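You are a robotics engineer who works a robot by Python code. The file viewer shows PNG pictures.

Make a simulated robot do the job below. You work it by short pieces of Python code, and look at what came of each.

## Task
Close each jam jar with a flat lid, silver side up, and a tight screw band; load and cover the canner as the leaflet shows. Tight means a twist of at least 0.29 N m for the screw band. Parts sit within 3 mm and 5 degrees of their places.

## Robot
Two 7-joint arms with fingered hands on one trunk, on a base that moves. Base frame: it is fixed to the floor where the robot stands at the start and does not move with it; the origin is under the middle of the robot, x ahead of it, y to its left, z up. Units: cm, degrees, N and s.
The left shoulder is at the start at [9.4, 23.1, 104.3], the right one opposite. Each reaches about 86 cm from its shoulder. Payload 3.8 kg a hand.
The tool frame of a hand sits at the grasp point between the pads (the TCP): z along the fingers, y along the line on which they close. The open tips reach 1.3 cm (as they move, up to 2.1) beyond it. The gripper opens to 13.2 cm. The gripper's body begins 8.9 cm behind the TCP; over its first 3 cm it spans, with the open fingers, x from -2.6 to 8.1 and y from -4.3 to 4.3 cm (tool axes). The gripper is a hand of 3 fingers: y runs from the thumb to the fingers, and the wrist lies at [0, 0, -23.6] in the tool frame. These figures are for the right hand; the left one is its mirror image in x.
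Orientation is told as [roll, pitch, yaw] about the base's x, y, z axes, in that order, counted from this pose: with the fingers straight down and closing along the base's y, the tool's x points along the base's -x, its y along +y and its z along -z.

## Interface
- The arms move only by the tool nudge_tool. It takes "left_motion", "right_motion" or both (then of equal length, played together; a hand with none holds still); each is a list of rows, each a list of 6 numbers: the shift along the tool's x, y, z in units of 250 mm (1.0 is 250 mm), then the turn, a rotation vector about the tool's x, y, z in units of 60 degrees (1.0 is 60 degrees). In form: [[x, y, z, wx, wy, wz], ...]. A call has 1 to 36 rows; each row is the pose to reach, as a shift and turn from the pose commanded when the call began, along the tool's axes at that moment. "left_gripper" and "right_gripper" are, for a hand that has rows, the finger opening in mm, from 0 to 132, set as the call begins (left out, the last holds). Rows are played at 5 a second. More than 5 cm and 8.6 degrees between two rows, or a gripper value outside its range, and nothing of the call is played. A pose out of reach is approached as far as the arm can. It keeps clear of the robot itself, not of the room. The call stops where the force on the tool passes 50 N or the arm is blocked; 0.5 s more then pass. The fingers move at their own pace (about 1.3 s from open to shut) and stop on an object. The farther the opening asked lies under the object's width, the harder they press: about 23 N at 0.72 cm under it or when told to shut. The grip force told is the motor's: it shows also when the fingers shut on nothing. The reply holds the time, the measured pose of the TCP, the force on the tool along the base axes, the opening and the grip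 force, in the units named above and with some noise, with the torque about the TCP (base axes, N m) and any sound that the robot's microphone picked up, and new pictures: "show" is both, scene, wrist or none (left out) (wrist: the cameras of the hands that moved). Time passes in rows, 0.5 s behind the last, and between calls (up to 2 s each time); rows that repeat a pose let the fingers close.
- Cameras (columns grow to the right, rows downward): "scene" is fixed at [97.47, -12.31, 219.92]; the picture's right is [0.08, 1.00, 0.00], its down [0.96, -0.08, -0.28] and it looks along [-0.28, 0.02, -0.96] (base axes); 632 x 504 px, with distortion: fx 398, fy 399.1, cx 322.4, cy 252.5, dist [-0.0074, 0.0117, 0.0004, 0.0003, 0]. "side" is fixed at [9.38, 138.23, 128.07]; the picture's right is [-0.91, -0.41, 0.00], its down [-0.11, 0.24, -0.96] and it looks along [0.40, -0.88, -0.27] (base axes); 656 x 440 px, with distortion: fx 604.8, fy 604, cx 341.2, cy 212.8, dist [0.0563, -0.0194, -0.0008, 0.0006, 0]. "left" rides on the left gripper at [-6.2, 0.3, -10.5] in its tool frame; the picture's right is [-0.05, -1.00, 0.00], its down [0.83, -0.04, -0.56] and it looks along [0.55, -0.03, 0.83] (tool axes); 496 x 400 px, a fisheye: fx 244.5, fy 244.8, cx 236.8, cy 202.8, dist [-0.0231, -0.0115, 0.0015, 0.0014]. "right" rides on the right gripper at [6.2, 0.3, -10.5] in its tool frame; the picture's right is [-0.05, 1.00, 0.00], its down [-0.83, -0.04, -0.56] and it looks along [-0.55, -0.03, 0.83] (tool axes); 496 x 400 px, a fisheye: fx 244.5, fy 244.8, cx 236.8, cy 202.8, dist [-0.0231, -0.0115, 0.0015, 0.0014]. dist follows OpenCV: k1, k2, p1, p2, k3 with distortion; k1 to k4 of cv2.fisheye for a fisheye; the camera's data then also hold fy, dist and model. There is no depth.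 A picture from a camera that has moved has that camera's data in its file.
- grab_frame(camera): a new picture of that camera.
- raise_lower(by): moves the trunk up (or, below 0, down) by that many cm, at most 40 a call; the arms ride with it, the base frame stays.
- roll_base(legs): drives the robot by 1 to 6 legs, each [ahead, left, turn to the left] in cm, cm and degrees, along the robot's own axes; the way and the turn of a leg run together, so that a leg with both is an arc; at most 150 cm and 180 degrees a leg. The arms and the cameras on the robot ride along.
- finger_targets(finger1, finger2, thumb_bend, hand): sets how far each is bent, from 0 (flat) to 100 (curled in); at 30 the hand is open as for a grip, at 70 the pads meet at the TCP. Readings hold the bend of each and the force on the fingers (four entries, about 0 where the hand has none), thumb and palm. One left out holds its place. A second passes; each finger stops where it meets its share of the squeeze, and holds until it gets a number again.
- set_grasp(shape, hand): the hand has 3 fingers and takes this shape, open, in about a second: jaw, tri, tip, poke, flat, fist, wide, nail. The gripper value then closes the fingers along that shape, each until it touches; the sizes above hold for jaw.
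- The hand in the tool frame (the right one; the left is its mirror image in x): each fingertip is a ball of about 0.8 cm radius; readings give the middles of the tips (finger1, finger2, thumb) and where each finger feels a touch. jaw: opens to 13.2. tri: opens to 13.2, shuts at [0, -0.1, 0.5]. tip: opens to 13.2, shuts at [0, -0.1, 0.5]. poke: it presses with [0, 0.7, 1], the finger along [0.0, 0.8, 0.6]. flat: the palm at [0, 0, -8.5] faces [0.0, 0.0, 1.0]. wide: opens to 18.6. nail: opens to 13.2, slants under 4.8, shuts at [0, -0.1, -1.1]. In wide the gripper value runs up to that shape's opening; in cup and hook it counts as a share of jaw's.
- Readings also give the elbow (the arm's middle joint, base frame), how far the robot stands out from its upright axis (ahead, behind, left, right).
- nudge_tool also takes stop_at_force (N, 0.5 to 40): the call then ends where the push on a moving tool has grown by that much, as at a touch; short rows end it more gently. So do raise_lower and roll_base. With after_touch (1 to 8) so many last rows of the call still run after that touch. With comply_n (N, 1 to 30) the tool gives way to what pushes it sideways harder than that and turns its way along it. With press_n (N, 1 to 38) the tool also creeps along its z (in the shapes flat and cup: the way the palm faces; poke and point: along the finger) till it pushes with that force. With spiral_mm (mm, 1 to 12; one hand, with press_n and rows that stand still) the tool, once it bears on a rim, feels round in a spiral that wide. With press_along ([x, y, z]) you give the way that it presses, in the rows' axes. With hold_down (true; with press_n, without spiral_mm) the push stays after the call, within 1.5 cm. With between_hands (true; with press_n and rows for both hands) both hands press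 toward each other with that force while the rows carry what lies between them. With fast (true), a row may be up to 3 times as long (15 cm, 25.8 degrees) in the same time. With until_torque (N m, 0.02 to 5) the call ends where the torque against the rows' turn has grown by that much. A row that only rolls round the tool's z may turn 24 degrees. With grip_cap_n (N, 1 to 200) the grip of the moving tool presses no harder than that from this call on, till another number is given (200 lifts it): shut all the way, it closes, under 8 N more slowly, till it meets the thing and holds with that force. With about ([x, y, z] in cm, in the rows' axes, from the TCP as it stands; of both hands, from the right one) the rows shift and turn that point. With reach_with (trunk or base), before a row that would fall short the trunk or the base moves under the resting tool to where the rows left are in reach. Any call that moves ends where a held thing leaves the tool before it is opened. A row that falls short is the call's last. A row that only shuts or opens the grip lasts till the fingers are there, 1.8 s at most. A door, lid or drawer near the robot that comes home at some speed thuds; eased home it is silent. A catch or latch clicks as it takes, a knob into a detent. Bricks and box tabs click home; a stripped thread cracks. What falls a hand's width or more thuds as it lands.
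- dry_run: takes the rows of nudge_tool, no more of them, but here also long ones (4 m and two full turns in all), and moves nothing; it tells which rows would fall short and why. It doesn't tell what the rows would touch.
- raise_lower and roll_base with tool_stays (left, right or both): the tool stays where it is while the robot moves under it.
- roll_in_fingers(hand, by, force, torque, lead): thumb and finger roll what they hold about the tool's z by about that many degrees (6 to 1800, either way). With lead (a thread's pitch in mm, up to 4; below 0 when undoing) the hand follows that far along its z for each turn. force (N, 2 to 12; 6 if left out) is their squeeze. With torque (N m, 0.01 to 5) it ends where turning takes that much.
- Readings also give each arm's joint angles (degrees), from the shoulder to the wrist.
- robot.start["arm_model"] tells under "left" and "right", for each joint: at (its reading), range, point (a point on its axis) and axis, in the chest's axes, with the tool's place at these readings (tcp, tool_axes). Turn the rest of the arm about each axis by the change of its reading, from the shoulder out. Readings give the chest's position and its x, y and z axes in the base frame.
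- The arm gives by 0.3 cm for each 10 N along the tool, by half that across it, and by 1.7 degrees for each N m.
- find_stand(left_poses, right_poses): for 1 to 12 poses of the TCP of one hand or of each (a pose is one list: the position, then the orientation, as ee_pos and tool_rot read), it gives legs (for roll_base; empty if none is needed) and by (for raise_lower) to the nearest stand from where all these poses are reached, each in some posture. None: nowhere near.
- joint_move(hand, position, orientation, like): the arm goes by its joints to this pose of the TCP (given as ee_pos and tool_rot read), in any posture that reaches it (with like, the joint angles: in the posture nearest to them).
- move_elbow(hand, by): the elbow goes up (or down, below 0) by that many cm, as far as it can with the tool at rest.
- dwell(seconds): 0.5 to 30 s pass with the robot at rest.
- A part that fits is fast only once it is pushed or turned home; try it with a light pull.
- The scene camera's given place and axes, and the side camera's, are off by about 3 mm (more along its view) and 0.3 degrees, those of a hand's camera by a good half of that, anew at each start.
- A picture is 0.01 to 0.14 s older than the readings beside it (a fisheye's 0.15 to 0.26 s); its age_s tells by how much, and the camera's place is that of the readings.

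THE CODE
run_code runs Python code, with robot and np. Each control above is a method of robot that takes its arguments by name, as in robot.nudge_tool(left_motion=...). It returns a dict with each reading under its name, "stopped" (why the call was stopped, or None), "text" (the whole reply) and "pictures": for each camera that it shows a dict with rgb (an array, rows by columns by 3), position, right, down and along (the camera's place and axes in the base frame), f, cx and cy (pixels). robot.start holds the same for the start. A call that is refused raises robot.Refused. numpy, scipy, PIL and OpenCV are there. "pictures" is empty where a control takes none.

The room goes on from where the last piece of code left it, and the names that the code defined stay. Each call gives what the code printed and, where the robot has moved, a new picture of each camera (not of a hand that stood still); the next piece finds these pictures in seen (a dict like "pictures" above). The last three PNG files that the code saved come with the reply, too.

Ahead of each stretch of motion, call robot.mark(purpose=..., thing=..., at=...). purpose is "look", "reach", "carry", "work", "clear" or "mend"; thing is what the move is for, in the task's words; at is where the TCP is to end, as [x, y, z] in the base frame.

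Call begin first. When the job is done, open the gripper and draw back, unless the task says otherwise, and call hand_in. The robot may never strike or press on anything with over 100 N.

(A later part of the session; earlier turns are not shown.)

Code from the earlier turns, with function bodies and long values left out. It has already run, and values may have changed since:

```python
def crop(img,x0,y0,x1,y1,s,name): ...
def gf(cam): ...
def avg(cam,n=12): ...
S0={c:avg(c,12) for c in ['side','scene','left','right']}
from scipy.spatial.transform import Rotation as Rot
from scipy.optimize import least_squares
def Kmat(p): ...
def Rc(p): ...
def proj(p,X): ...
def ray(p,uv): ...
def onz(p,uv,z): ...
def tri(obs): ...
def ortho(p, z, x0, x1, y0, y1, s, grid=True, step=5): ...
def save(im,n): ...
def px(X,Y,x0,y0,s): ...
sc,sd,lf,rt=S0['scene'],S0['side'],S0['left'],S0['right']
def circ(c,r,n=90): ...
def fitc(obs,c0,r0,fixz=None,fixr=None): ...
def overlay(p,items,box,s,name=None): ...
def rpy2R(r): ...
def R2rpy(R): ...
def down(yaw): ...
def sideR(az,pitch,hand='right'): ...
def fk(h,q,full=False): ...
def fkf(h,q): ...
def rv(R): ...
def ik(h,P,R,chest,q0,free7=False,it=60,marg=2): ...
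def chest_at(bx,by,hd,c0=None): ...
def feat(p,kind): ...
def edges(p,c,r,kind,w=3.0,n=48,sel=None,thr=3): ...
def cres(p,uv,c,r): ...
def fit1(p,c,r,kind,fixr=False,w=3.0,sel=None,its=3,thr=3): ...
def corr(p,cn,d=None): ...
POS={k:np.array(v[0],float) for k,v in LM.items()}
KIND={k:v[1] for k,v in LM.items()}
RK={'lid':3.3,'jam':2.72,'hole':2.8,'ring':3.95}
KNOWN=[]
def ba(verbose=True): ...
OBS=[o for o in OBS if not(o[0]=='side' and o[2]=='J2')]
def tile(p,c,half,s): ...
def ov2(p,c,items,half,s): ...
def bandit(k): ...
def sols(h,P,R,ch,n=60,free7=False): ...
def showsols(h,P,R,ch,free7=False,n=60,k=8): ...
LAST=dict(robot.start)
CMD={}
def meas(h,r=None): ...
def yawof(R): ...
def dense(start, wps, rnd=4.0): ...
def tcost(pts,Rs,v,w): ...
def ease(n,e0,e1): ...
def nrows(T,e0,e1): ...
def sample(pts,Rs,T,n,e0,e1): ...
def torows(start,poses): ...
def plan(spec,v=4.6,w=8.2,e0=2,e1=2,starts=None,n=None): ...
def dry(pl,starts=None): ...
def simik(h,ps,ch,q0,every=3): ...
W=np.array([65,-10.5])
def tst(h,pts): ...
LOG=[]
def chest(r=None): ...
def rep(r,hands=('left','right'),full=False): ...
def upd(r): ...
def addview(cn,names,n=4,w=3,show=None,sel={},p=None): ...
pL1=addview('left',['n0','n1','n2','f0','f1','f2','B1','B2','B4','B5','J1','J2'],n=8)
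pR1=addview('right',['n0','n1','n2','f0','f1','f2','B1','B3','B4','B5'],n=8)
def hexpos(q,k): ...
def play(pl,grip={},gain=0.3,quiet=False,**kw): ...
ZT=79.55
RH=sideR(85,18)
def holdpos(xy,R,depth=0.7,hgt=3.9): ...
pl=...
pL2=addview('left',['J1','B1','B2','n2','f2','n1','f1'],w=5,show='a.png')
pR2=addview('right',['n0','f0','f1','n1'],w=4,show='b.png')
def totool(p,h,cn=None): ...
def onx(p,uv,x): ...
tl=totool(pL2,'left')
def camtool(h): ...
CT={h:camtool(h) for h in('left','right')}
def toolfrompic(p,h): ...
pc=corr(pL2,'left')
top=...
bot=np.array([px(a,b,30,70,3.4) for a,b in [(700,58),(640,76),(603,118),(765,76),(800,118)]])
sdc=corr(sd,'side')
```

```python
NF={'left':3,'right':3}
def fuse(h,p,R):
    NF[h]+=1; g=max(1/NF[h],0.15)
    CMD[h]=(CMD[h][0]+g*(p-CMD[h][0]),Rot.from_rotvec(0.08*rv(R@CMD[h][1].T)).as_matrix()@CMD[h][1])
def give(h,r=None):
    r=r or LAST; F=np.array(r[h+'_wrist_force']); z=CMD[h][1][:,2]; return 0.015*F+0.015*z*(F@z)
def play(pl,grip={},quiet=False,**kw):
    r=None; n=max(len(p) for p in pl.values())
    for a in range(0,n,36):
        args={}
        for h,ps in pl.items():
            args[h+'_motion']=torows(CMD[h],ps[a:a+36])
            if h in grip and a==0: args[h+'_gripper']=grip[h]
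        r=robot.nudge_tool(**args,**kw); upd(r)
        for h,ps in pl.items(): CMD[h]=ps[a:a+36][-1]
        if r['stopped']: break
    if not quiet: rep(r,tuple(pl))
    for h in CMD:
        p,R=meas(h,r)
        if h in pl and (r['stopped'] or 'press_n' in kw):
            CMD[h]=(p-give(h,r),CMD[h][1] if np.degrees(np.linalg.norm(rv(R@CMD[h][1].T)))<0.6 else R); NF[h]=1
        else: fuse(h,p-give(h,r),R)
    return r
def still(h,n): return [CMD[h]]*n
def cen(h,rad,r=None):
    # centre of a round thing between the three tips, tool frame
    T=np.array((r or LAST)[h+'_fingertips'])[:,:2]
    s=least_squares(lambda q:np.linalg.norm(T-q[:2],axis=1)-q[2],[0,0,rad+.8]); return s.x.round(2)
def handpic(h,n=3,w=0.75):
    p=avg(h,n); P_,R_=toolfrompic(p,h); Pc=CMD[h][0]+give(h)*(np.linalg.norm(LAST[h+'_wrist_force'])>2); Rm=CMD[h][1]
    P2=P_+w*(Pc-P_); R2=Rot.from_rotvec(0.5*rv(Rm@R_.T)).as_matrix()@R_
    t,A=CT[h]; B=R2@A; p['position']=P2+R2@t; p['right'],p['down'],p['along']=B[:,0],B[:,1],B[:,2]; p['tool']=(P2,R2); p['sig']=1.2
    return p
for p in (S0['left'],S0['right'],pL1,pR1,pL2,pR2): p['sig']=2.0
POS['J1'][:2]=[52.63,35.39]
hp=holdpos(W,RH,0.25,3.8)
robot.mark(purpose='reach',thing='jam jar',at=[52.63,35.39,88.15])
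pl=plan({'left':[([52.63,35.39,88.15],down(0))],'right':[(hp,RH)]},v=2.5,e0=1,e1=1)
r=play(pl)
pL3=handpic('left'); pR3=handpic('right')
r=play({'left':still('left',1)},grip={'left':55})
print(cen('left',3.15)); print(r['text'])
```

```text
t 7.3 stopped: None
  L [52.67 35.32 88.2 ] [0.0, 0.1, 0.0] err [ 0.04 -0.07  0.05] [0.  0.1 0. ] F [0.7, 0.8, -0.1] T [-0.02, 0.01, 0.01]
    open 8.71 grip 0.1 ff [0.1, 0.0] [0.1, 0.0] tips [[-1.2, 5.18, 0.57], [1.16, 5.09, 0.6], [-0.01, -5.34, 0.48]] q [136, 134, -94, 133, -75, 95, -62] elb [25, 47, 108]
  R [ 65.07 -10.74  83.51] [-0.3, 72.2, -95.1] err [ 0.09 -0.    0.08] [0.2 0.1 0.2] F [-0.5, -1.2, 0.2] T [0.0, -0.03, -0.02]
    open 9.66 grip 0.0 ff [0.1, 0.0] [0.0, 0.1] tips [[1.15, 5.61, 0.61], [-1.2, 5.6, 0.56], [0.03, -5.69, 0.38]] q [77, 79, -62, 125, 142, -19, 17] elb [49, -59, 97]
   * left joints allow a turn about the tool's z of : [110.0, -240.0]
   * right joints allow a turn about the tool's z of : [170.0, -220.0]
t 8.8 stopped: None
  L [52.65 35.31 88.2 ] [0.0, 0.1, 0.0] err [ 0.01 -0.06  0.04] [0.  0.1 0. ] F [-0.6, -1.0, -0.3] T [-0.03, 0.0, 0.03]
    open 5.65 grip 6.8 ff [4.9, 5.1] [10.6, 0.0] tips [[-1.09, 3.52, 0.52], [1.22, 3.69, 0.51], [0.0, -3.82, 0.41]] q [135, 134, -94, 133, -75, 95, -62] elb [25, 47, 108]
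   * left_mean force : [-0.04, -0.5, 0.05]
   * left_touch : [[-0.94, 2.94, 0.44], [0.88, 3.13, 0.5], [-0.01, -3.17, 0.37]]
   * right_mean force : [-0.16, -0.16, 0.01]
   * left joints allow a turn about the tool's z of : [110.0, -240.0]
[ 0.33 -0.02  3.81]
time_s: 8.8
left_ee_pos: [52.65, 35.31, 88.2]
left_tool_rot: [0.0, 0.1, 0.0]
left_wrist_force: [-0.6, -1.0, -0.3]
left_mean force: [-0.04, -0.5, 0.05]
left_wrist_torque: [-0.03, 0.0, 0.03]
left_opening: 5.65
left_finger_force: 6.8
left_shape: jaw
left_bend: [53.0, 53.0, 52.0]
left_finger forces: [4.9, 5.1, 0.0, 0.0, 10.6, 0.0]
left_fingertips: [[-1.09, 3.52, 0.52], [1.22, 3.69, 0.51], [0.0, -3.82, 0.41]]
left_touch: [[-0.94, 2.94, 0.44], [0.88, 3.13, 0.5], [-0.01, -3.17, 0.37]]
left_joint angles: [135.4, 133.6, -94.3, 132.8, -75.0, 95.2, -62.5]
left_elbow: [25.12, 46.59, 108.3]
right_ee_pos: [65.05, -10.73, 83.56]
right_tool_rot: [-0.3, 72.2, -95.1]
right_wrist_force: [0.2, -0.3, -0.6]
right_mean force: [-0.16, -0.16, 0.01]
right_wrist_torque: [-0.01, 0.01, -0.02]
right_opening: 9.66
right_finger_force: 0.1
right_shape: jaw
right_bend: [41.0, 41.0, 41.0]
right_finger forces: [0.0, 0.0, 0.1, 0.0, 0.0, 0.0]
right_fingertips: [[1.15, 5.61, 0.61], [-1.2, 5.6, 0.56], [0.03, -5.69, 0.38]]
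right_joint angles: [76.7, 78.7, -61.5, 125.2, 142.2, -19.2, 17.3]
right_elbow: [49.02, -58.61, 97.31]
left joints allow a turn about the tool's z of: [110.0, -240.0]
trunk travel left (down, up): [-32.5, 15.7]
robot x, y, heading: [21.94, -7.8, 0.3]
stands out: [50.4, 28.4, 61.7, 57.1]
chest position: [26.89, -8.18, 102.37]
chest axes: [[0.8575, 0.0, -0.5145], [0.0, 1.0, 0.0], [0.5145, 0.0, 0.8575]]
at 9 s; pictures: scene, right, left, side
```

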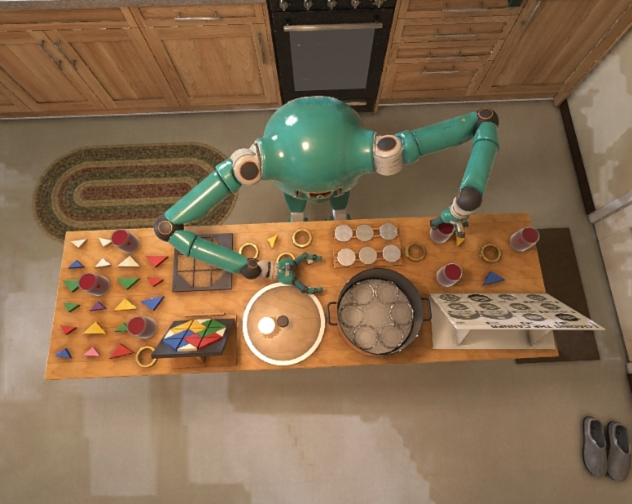

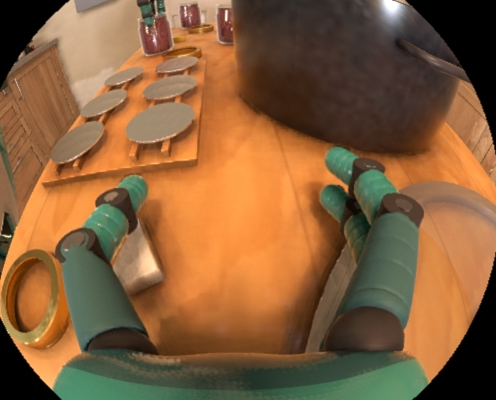

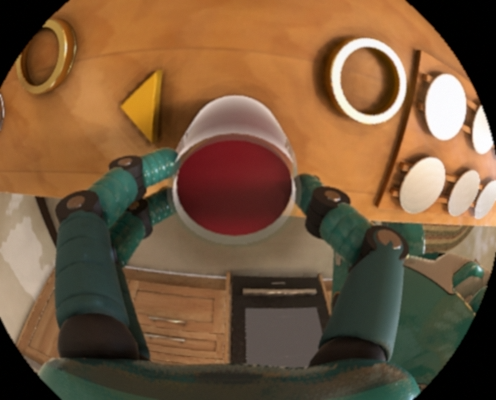

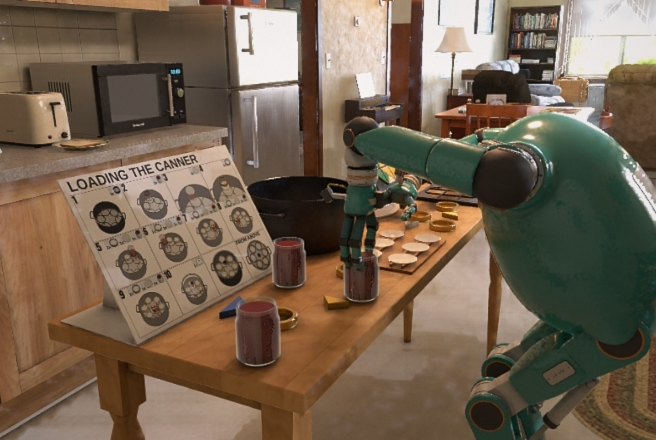

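```python
pL4=handpic('left')
addview('left',['B1','B2','n2','f2'],p=pL3,w=5); addview('right',['n0','f0','f1'],p=pR3,w=5)
OBS=[o for o in OBS if not(o[0]=='left' and o[2]=='J1')]
ba()
def jarit(xy,zb=ZT): return [(np.r_[xy,zb+8.9],3.15),(np.r_[xy,zb+8.9],2.9),(np.r_[xy,zb+0.3],3.5),(np.r_[xy,zb+6.6],3.5)]
a=overlay(corr(pL3,'left'),jarit([52.63,35.39]),(150,80,320,260),4.4); b=overlay(corr(pL4,'left'),jarit([52.63,35.39]),(150,80,320,260),4.4)
save(np.hstack([a,b]),'a.png')
crop(pR3['rgb'],120,0,260,80,9,'b.png')
crop(gf('side')['rgb'],310,200,420,320,8,'c.png')
```

```text
B1 left d [ 0.07 -0.07] r 2.77 48 0.11
B2 left d [0.08 0.  ] r 2.75 42 0.16
n2 left d [ 0.03 -0.12] r 3.32 48 0.18
f2 left d [ 0.07 -0.14] r 3.3 48 0.21
n0 right d [ 0.02 -0.2 ] r 3.31 41 0.31
f0 right d [-0.07 -0.15] r 3.26 44 0.29
f1 right d [-0.11 -0.29] r 3.31 39 0.21
scene [ 0.13  0.06 -0.49  0.01  0.19 -0.11]
side [-0.1   0.05 -0.06 -0.09 -0.23  0.03]
left [ 0.06  0.01  0.15 -0.04 -0.03 -0.  ]
right [ 0.11  0.07 -0.19 -0.16  0.15  0.08]
hole z 81.35+-0.12 r 2.74
jam z 88.65+-0.48 r 2.74
lid z 81.75+-0.12 r 3.30
B1 [58.86 25.48]+-0.11; B2 [61.54 52.79]+-0.16; B3 [ 50.36 -15.68]+-0.10; B4 [ 58.98 -22.03]+-0.11; B5 [ 54.33 -35.36]+-0.13; B6 [ 88.42 -70.9 ]+-0.23; J1 [52.76 35.25]+-0.23; J2 [69.16 34.97]+-0.25; J3 [58.17 64.34]+-0.34; J4 [ 47.67 -78.98]+-0.36; J5 [ 62.64 -88.73]+-0.40; J6 [ 78.74 -71.48]+-0.32; f0 [ 5.915e+01 -4.000e-02]+-0.09; f1 [59.12  7.78]+-0.10; f2 [59.05 16.43]+-0.10; n0 [49.97 -0.22]+-0.09; n1 [50.41  7.59]+-0.10; n2 [50.61 16.41]+-0.10
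rms 0.184
at 9 s; pictures: a.png, b.png, c.png
```

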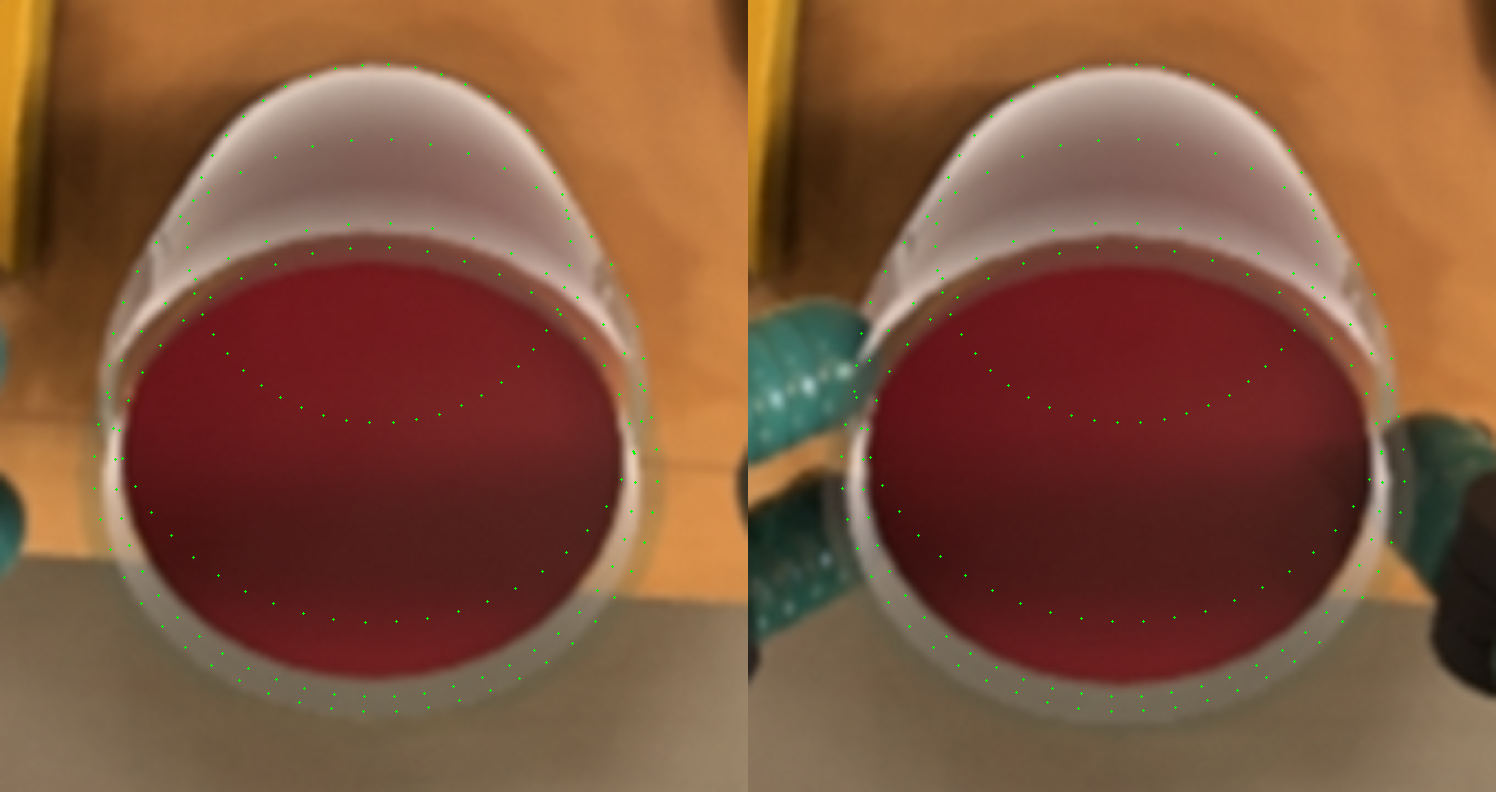

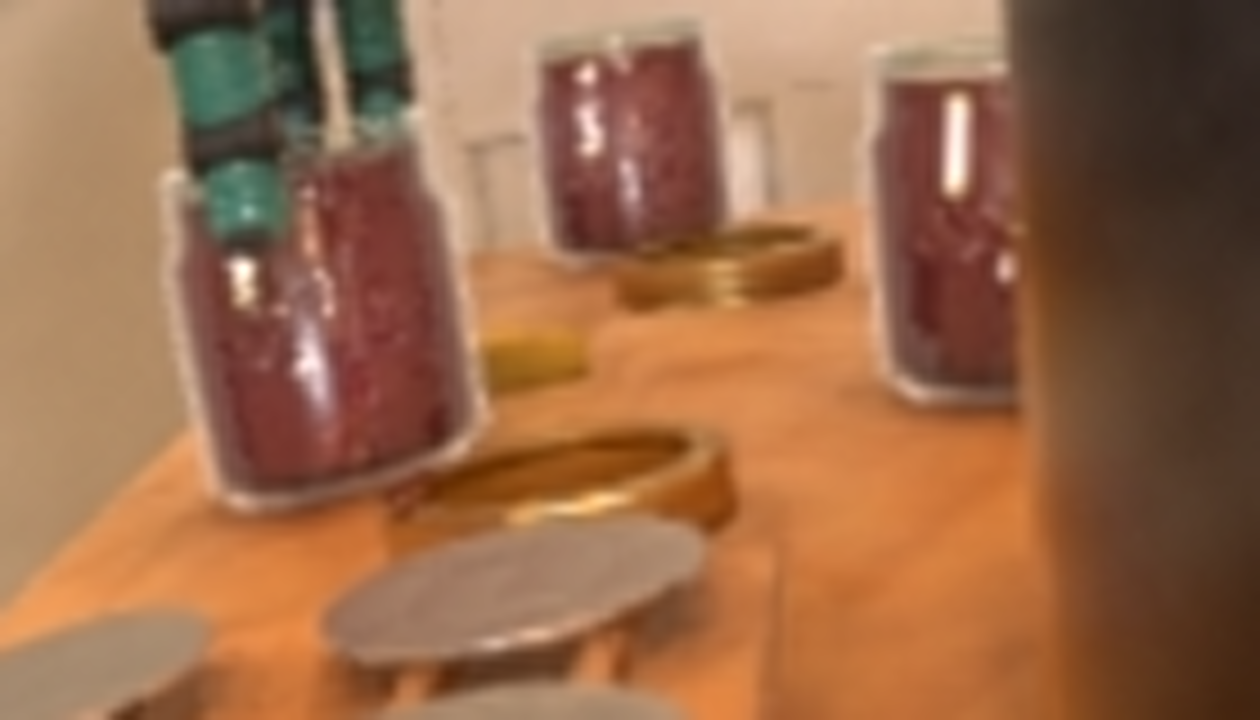

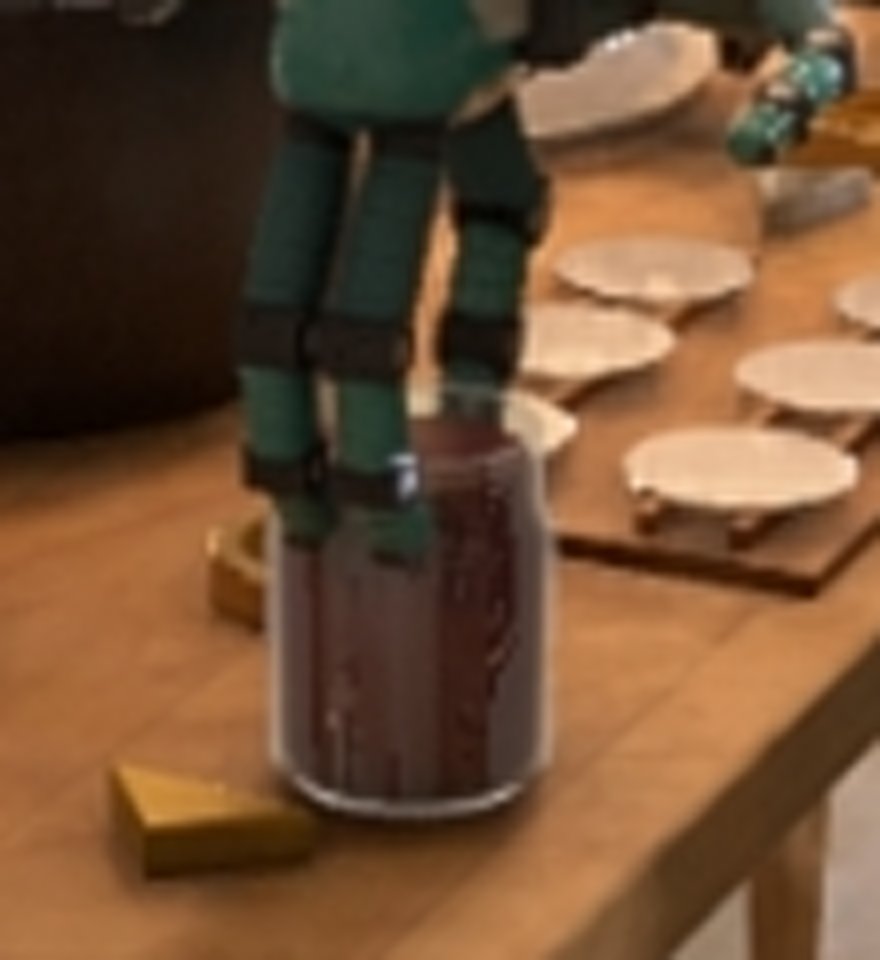

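```python
robot.mark(purpose='carry',thing='jam jar',at=[65,-10.5,88.15])
pl=plan({'left':[([53,35.2,93],None,3),([58.5,12,95.5],None,10),([65,-10.5,97.5],None,3.5),([65,-10.5,89.0],down(0))]},v=4.2,e0=3,e1=3)
print(dry(pl).split('\n')[0],len(pl['left']))
r=play(pl,grip={'left':48})
```

```text
every row is in reach 17
t 12.7 stopped: None
  L [ 65.05 -10.5   89.06] [0.0, 0.1, 0.0] err [0.05 0.   0.06] [0.  0.1 0. ] F [-0.3, 0.8, -4.6] T [0.0, -0.01, 0.0]
    open 5.47 grip 21.9 ff [11.1, 11.5] [21.4, 0.0] tips [[-1.09, 3.52, 0.52], [1.22, 3.69, 0.51], [0.01, -3.65, 0.49]] q [141, 43, -89, 104, -68, 81, -2] elb [61, 19, 116]
   * left_touch : [[-0.93, 3.1, 0.52], [0.84, 2.99, 0.57], [-0.09, -3.06, 0.37]]
   * left joints allow a turn about the tool's z of : [170.0, -190.0]
at 13 s; pictures: scene, left, side
```

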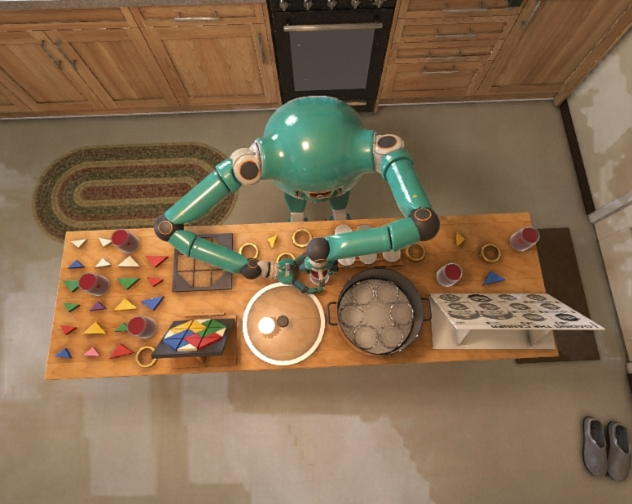

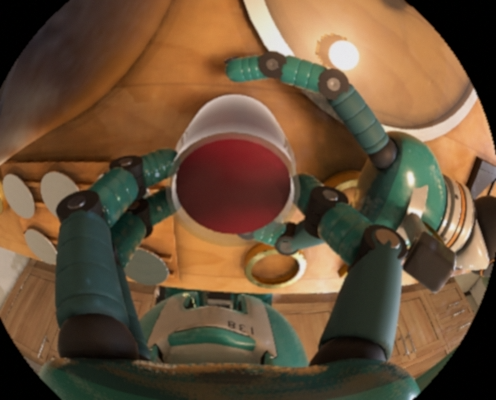

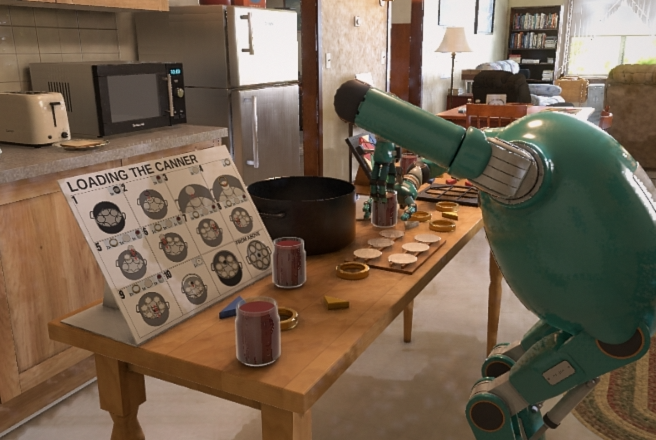

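```python
pl=plan({'left':[([65,-10.5,88.12],down(0))]},v=0.5,e0=0,e1=1)
r=play(pl)
robot.mark(purpose='clear',thing='jam jar',at=[65,-10.5,88.12])
r=play({'left':still('left',1)},grip={'left':80})
pW0=handpic('right')
crop(pW0['rgb'],80,20,420,330,3.5,'a.png')
```

```text
t 13.5 stopped: None
  L [ 64.91 -10.55  88.14] [0.0, 0.1, 0.0] err [-0.09 -0.05  0.02] [0.  0.1 0. ] F [-0.2, -0.5, -0.5] T [0.0, -0.01, 0.0]
    open 5.47 grip 21.8 ff [11.1, 11.9] [22.1, 0.0] tips [[-1.09, 3.52, 0.52], [1.22, 3.69, 0.51], [0.01, -3.65, 0.49]] q [140, 43, -89, 104, -69, 80, -2] elb [61, 19, 116]
   * left_touch : [[-1.04, 3.13, 0.42], [0.9, 3.08, 0.55], [-0.03, -3.07, 0.38]]
   * left joints allow a turn about the tool's z of : [170.0, -190.0]
t 15.6 stopped: None
  L [ 64.92 -10.55  88.15] [0.0, 0.1, 0.0] err [-0.07 -0.04  0.02] [0.  0.1 0. ] F [0.4, 0.1, -0.4] T [-0.04, 0.02, -0.03]
    open 7.88 grip 0.1 ff [0.1, 0.0] [0.1, 0.1] tips [[-1.27, 4.64, 0.48], [1.19, 4.84, 0.47], [0.03, -4.91, 0.37]] q [140, 43, -89, 104, -69, 80, -2] elb [61, 19, 116]
   * left_mean force : [-0.18, -0.04, -0.29]
   * right_mean force : [0.07, 0.05, -0.13]
   * left joints allow a turn about the tool's z of : [170.0, -190.0]
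at 16 s; pictures: scene, left, side, a.png
```

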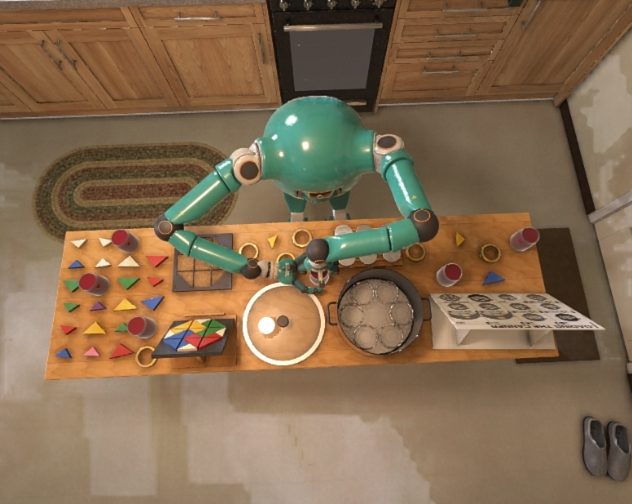

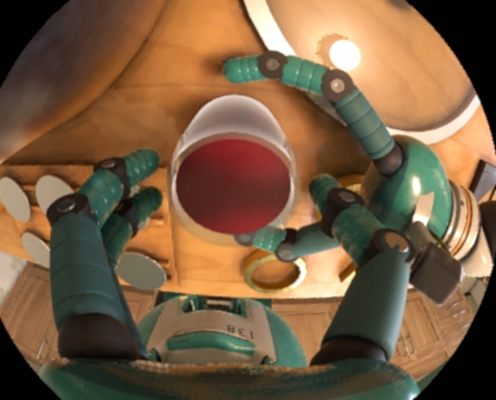

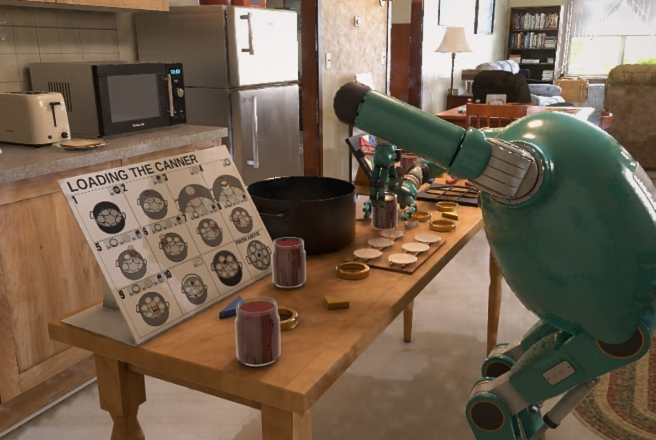

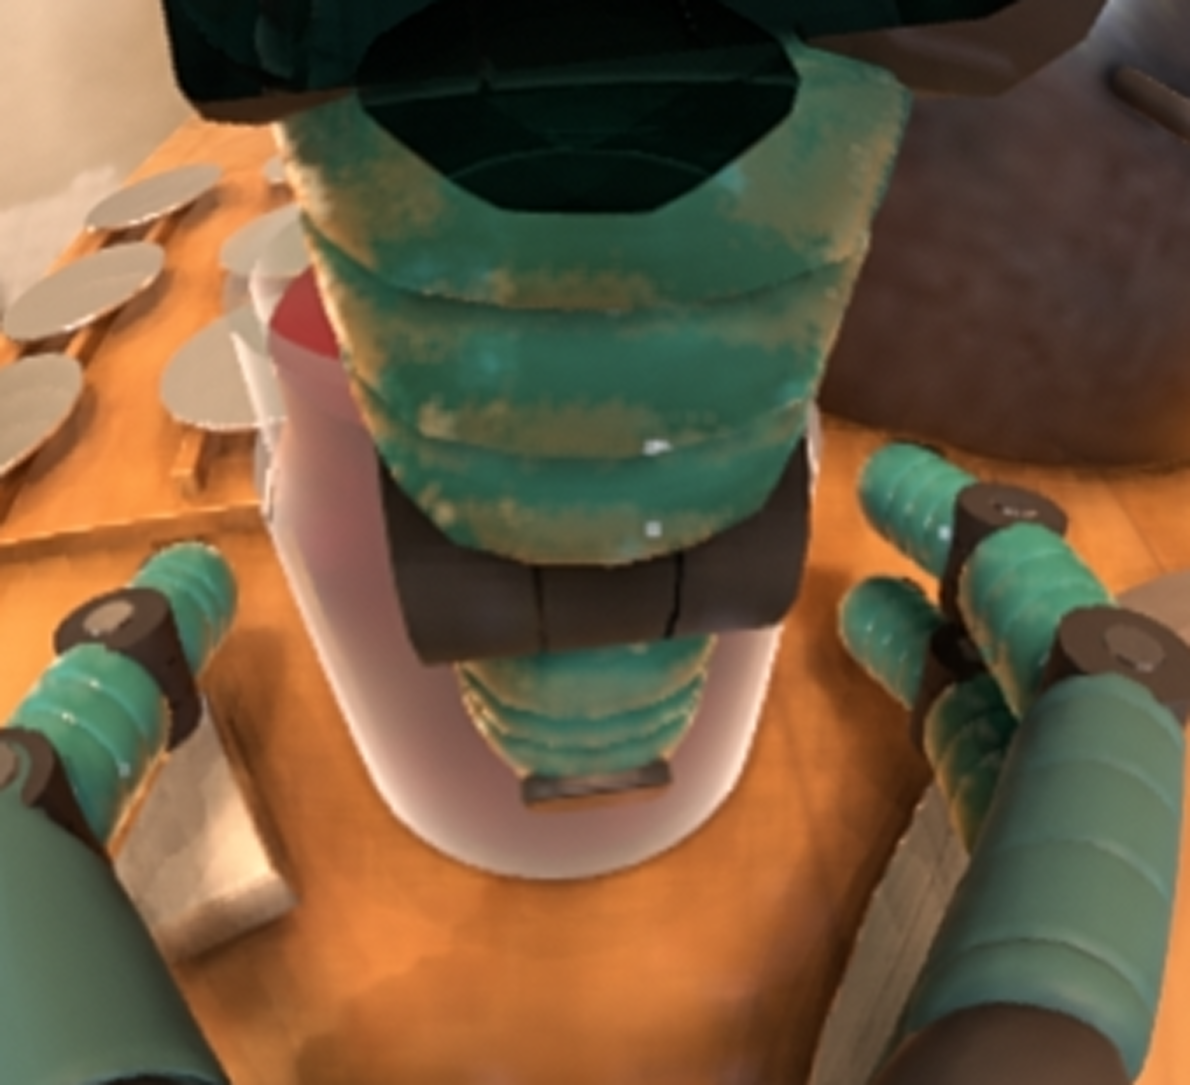

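```python
pW1=handpic('left')
RH=sideR(85,12); hp=holdpos([64.92,-10.5],RH,0.25,4.0)
c=POS['f0']
robot.mark(purpose='reach',thing='flat lid',at=[float(c[0]),float(c[1]),82.1])
pl=plan({'left':[([65,-10.5,92.5],down(0),2.5),([c[0],c[1],92],down(55),3),([c[0],c[1],86],down(60))],'right':[(hp,RH)]},v=4.0)
print(dry(pl).split('\n')[0],len(pl['left']))
r=play(pl,grip={'left':76})
pL5=addview('left',['f0','f1','n0','n1','f2','B3'],p=handpic('left'),w=5,show='a.png')
ba()
```

```text
every row is in reach 12
t 18.4 stopped: None
  L [5.918e+01 3.000e-02 8.583e+01] [0.0, 0.1, 60.1] err [ 0.03  0.07 -0.17] [-0.1  0.   0.1] F [0.0, -0.4, -0.4] T [0.02, -0.03, 0.01]
    open 7.66 grip 0.1 ff [0.1, 0.0] [0.0, 0.1] tips [[-1.17, 4.57, 0.44], [1.18, 4.63, 0.51], [0.0, -4.76, 0.43]] q [145, 61, -99, 129, -71, 71, 62] elb [57, 29, 119]
  R [ 64.82 -10.68  83.52] [1.0, 77.9, -94.3] err [-0.08  0.06 -0.08] [-0.1 -0.2 -0.3] F [-0.6, 0.0, 0.2] T [-0.01, 0.01, -0.01]
    open 9.66 grip 0.1 ff [0.1, 0.0] [0.0, 0.1] tips [[1.15, 5.61, 0.61], [-1.2, 5.6, 0.56], [0.03, -5.69, 0.38]] q [63, 73, -48, 123, 141, -23, 14] elb [47, -59, 92]
   * left joints allow a turn about the tool's z of : [240.0, -120.0]
   * right joints allow a turn about the tool's z of : [180.0, -210.0]
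f0 left d [-0.22 -0.08] r 3.29 48 0.18
f1 left d [-0.27 -0.01] r 3.29 44 0.14
n0 left rejected (array([49.65, -0.13, 81.75]), np.float64(3.46), 17)
n1 left d [-0.34 -0.1 ] r 3.32 38 0.3
f2 left rejected None
B3 left d [-0.18 -0.16] r 2.74 48 0.16
scene [ 0.13  0.05 -0.44  0.05  0.15 -0.06]
side [-0.08  0.02 -0.02 -0.06 -0.19  0.02]
left [ 0.2   0.04  0.11 -0.08 -0.08  0.12]
right [ 0.04  0.09 -0.28 -0.14  0.13  0.07]
hole z 81.45+-0.10 r 2.74
jam z 88.70+-0.47 r 2.74
lid z 81.84+-0.10 r 3.29
B1 [58.81 25.35]+-0.07; B2 [61.53 52.59]+-0.10; B3 [ 50.3  -15.78]+-0.08; B4 [ 58.9  -22.12]+-0.09; B5 [ 54.24 -35.44]+-0.12; B6 [ 88.28 -70.98]+-0.22; J1 [52.71 35.13]+-0.22; J2 [69.11 34.82]+-0.23; J3 [58.15 64.17]+-0.33; J4 [ 47.53 -79.07]+-0.35; J5 [ 62.5  -88.82]+-0.39; J6 [ 78.61 -71.57]+-0.31; f0 [59.09 -0.15]+-0.07; f1 [59.04  7.69]+-0.07; f2 [58.98 16.31]+-0.07; n0 [49.91 -0.32]+-0.08; n1 [50.34  7.47]+-0.07; n2 [50.55 16.29]+-0.08
rms 0.193
at 18 s; pictures: scene, right, left, side, a.png
```

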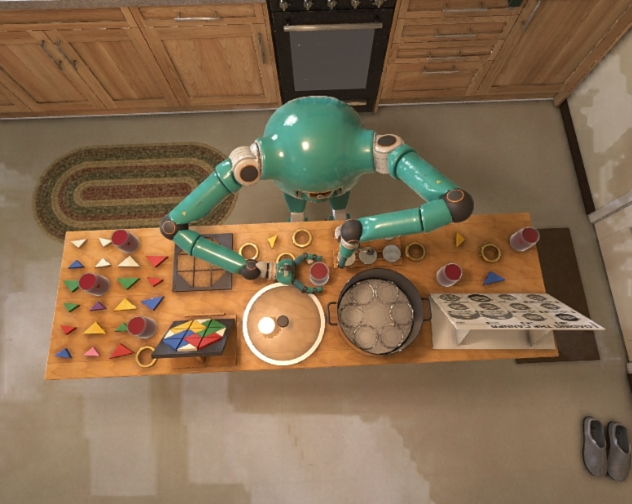

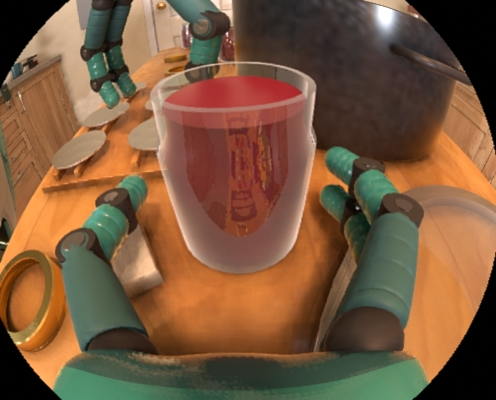

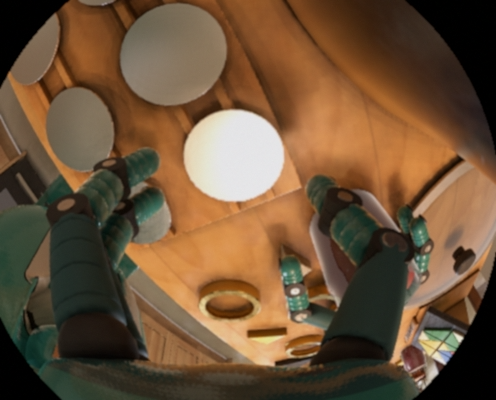

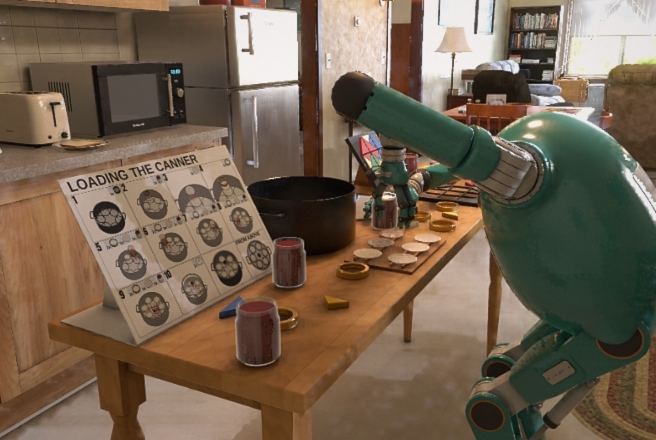

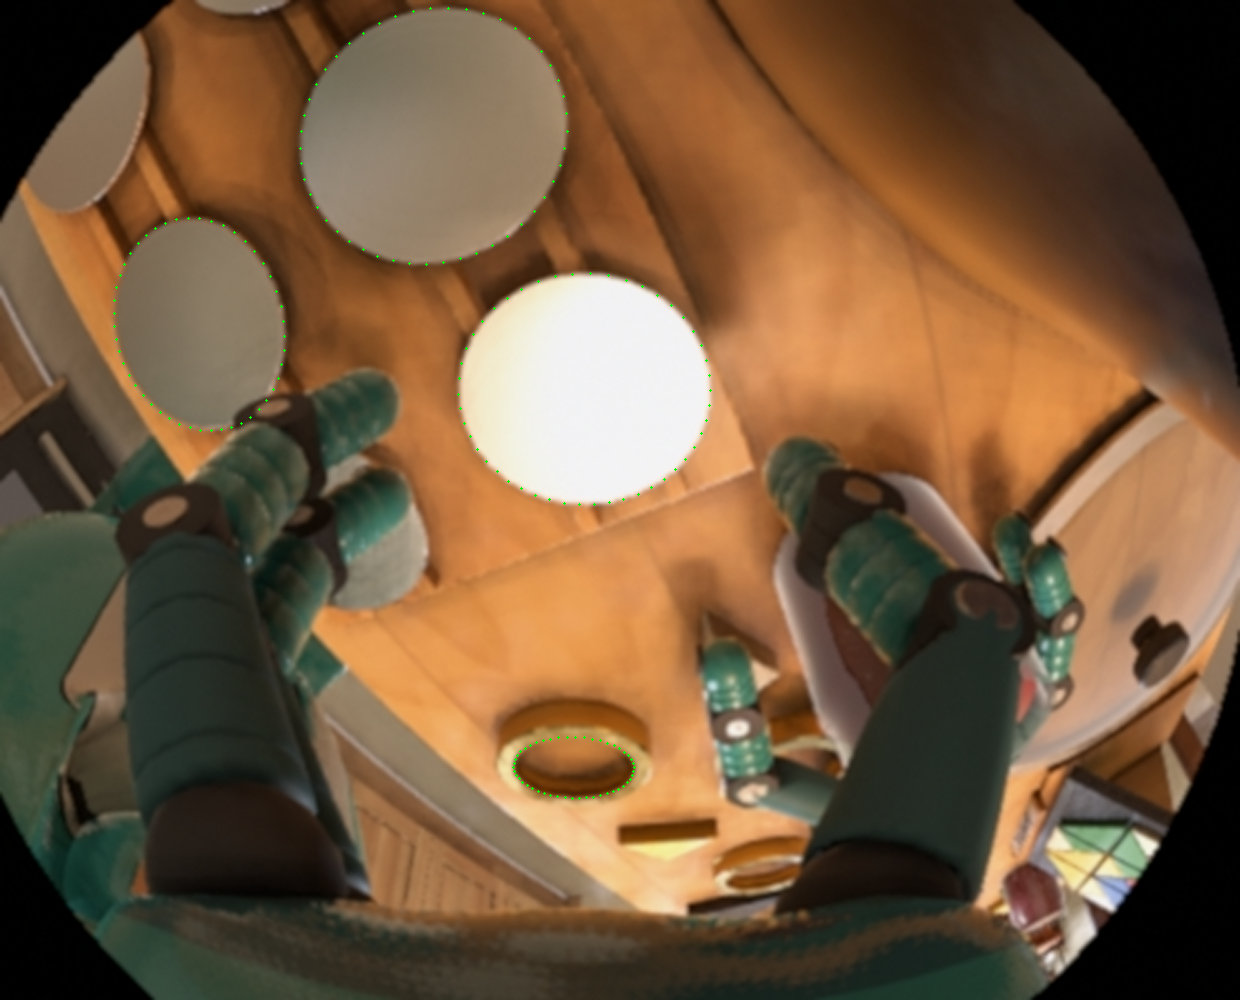

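```python
np.set_printoptions(suppress=True,precision=2)
f=fit1(corr(pL5,'left'),POS['f0'],3.29,'lid'); print(f['c'],f['r'])
pJ0=handpic('right')
c=(f['c']+POS['f0'])/2
pl=plan({'left':[([c[0],c[1],82.25],down(60))]},v=2.0,e0=1,e1=1)
r=play(pl)
pL6=handpic('left'); pR6=handpic('right')
f=fit1(corr(pL6,'left'),POS['f0'],3.29,'lid',w=5); print(f['c'],f['r'],f['n'],f['rms'])
overlay(corr(pL6,'left'),[(f['c'],f['r'])],(100,60,380,290),4,'a.png')
crop(pR6['rgb'],40,50,220,200,6,'b.png')
```

```text
[59.05 -0.18 81.84] 3.2847403068808703
t 19.2 stopped: None
  L [59.18  0.   82.3 ] [-0.1, -0.1, 59.9] err [0.11 0.17 0.05] [ 0.  -0.1 -0.1] F [0.0, 0.0, 1.4] T [0.04, 0.03, 0.01]
    open 7.67 grip 0.0 ff [0.1, 1.0] [0.0, 0.0] tips [[-1.17, 4.57, 0.44], [1.18, 4.63, 0.51], [0.0, -4.76, 0.43]] q [141, 59, -101, 130, -77, 68, 65] elb [58, 28, 117]
   * left_touch : [None, [1.2, 4.8, 1.41], None]
   * left joints allow a turn about the tool's z of : [240.0, -110.0]
[59.21  0.02 81.84] 3.1541473095590313 48 0.20716320093652713
at 19 s; pictures: scene, left, side, a.png, b.png
```

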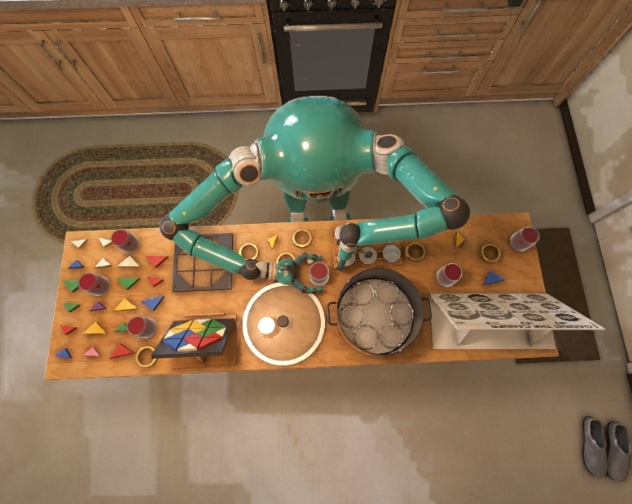

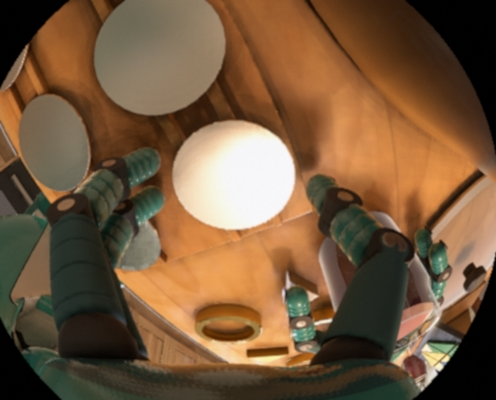

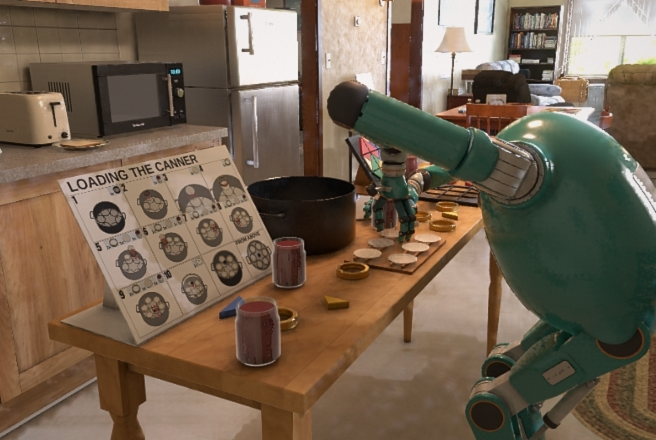

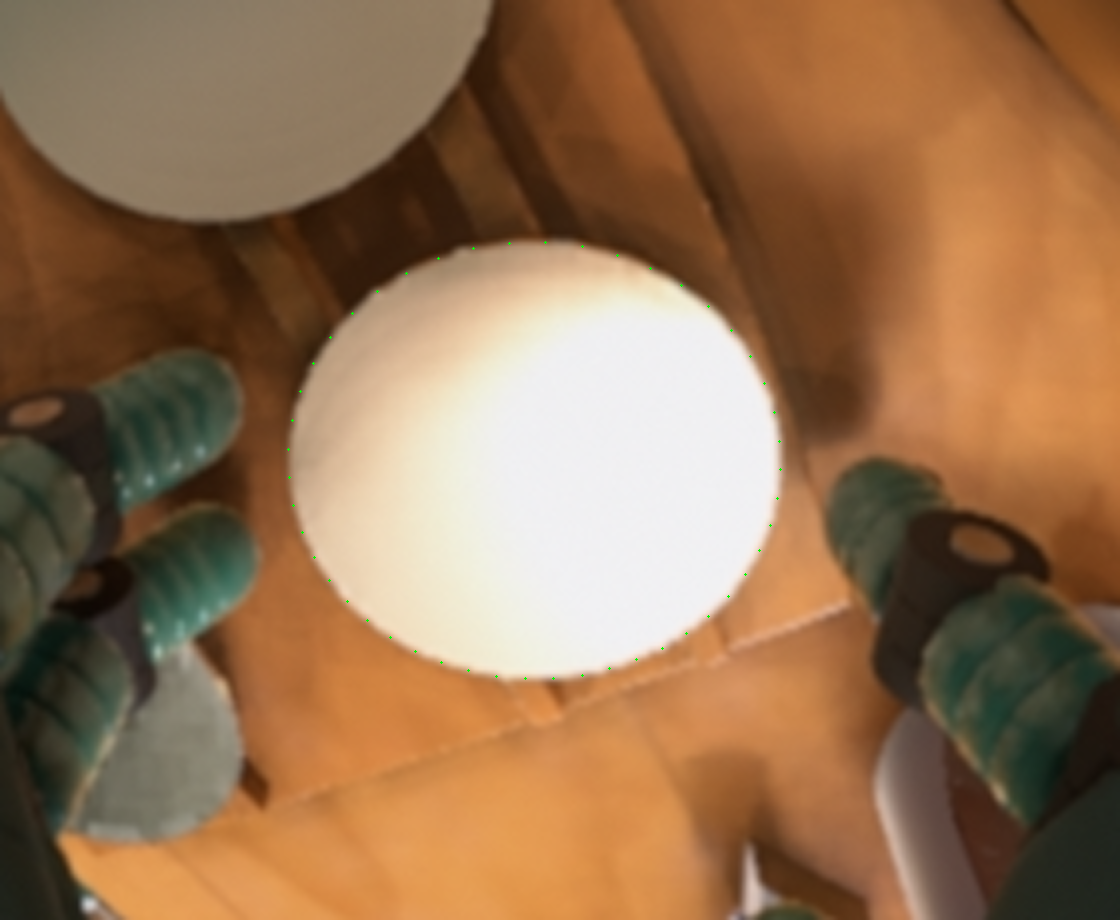

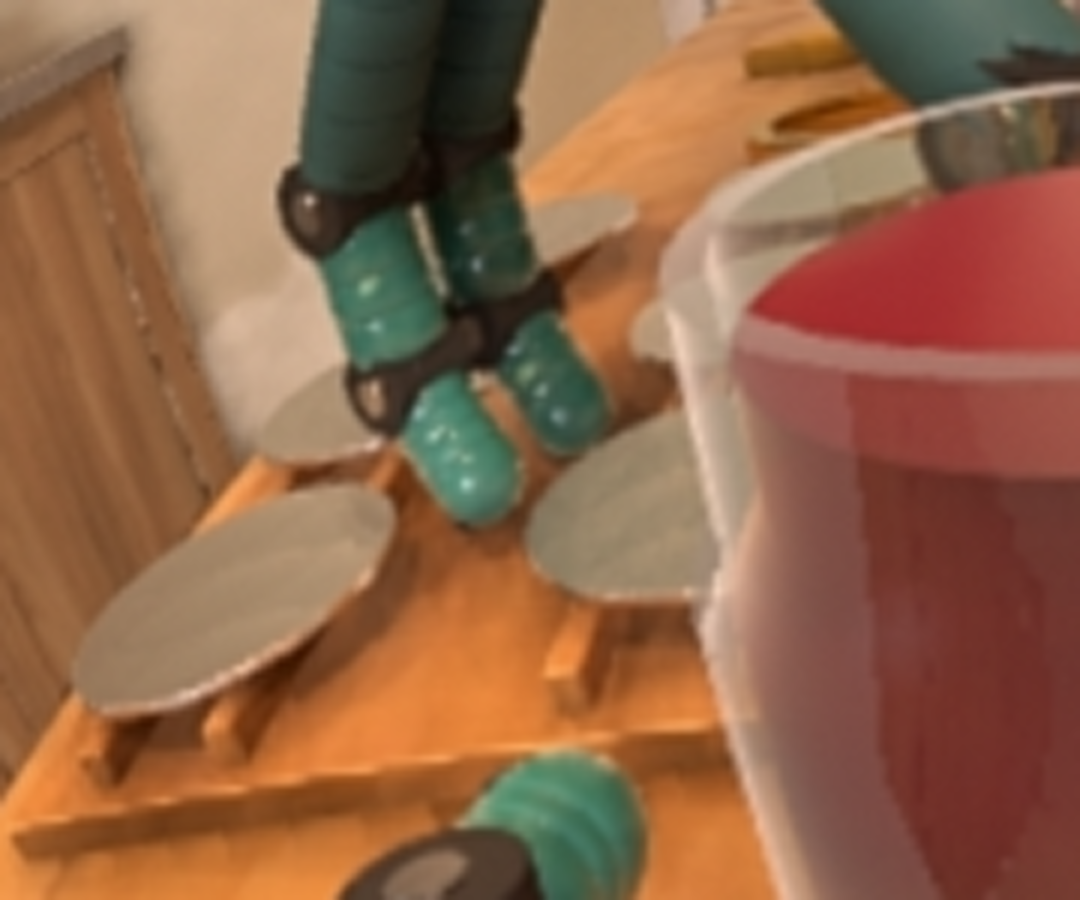

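```python
pL7=handpic('left')
f=fit1(corr(pL7,'left'),POS['f0'],3.29,'lid',w=5); print(f['c'],f['r'],f['n'],f['rms'],pL7['age_s'],pL7['tool'][0],CMD['left'][0])
for k in('f1','n1','B3'):
    f=fit1(corr(pL7,'left'),POS[k],RK[KIND[k]],KIND[k],w=6); print(k,f and (f['c']-POS[k],f['r'],f['n'],f['rms']))
print([ (round(l['time_s'],2)) for l in LOG])
```

```text
[59.21  0.02 81.84] 3.153948218368753 48 0.21404381844656173 0.192 [59.11 -0.16 82.26] [59.09 -0.14 82.25]
f1 (array([ 0.16, -0.12,  0.  ]), np.float64(3.1514214014384105), 37, 0.09723458236246589)
n1 (array([ 0.46, -0.09,  0.  ]), np.float64(3.1744541238626334), 36, 0.32439844538975576)
B3 (array([0.38, 0.76, 0.  ]), np.float64(2.6149346526815345), 44, 0.28674956958788217)
[2.1, 6.0, 7.3, 8.8, 12.7, 13.5, 15.6, 18.4, 19.2]
at 19 s; pictures: none, as the robot has not moved
```

```python
rc=corr(pR6,'right')
def R6(X,Y): return px(X,Y,40,50,6)
# board's near-right corner (top, bottom), rail end (top,bottom)
cornerS=px(96,92,310,200,4)
lc=corr(pL5,'left')
print('board far-right corner',tri([(lc,px(753,468,0,0,2.5)),(corr(pR2,'right'),px(512,455,0,0,2.5)),(corr(pR1,'right'),(302.3,122))]))
def hgt(p,u_top,u_bot,ztop):
    X=onz(p,u_top,ztop)[0]; d=ray(p,u_bot)[0]; dist=np.linalg.norm(X[:2]-p['position'][:2]); return X,p['position']+d*dist/np.linalg.norm(d[:2])
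print(hgt(rc,R6(320,778),R6(330,815),80.85))
print(hgt(rc,R6(562,668),R6(575,712),81.7))
f=fit1(rc,POS['n0'],3.29,'lid',w=4); print(f['c']-POS['n0'],f['r'])
s=least_squares(lambda q:cres(rc,f['uv'],q[:3],3.29),POS['n0']); print(s.x)
s=least_squares(lambda q:cres(rc,f['uv'],np.r_[POS['n0'][:2],q[0]],3.29),[81.8]); print(s.x)
jc=corr(pJ0,'right')
overlay(jc,jarit([64.92,-10.5],79.75),(140,45,340,290),4.5,'a.png');
```

```text
board far-right corner (array([62.49, -4.9 , 80.72]), [array([ 1.7, -0.9]), array([-1.2, -0.1]), array([-0.1, -0.3])])
(array([52.93, -4.48, 80.85]), array([52.83, -4.55, 80.21]))
(array([57.14, -4.08, 81.7 ]), array([57.1 , -4.1 , 80.96]))
[-0.58  0.59  0.  ] 3.4106419846846108
[49.86 -0.43 82.19]
[82.16]
at 19 s; pictures: a.png
```

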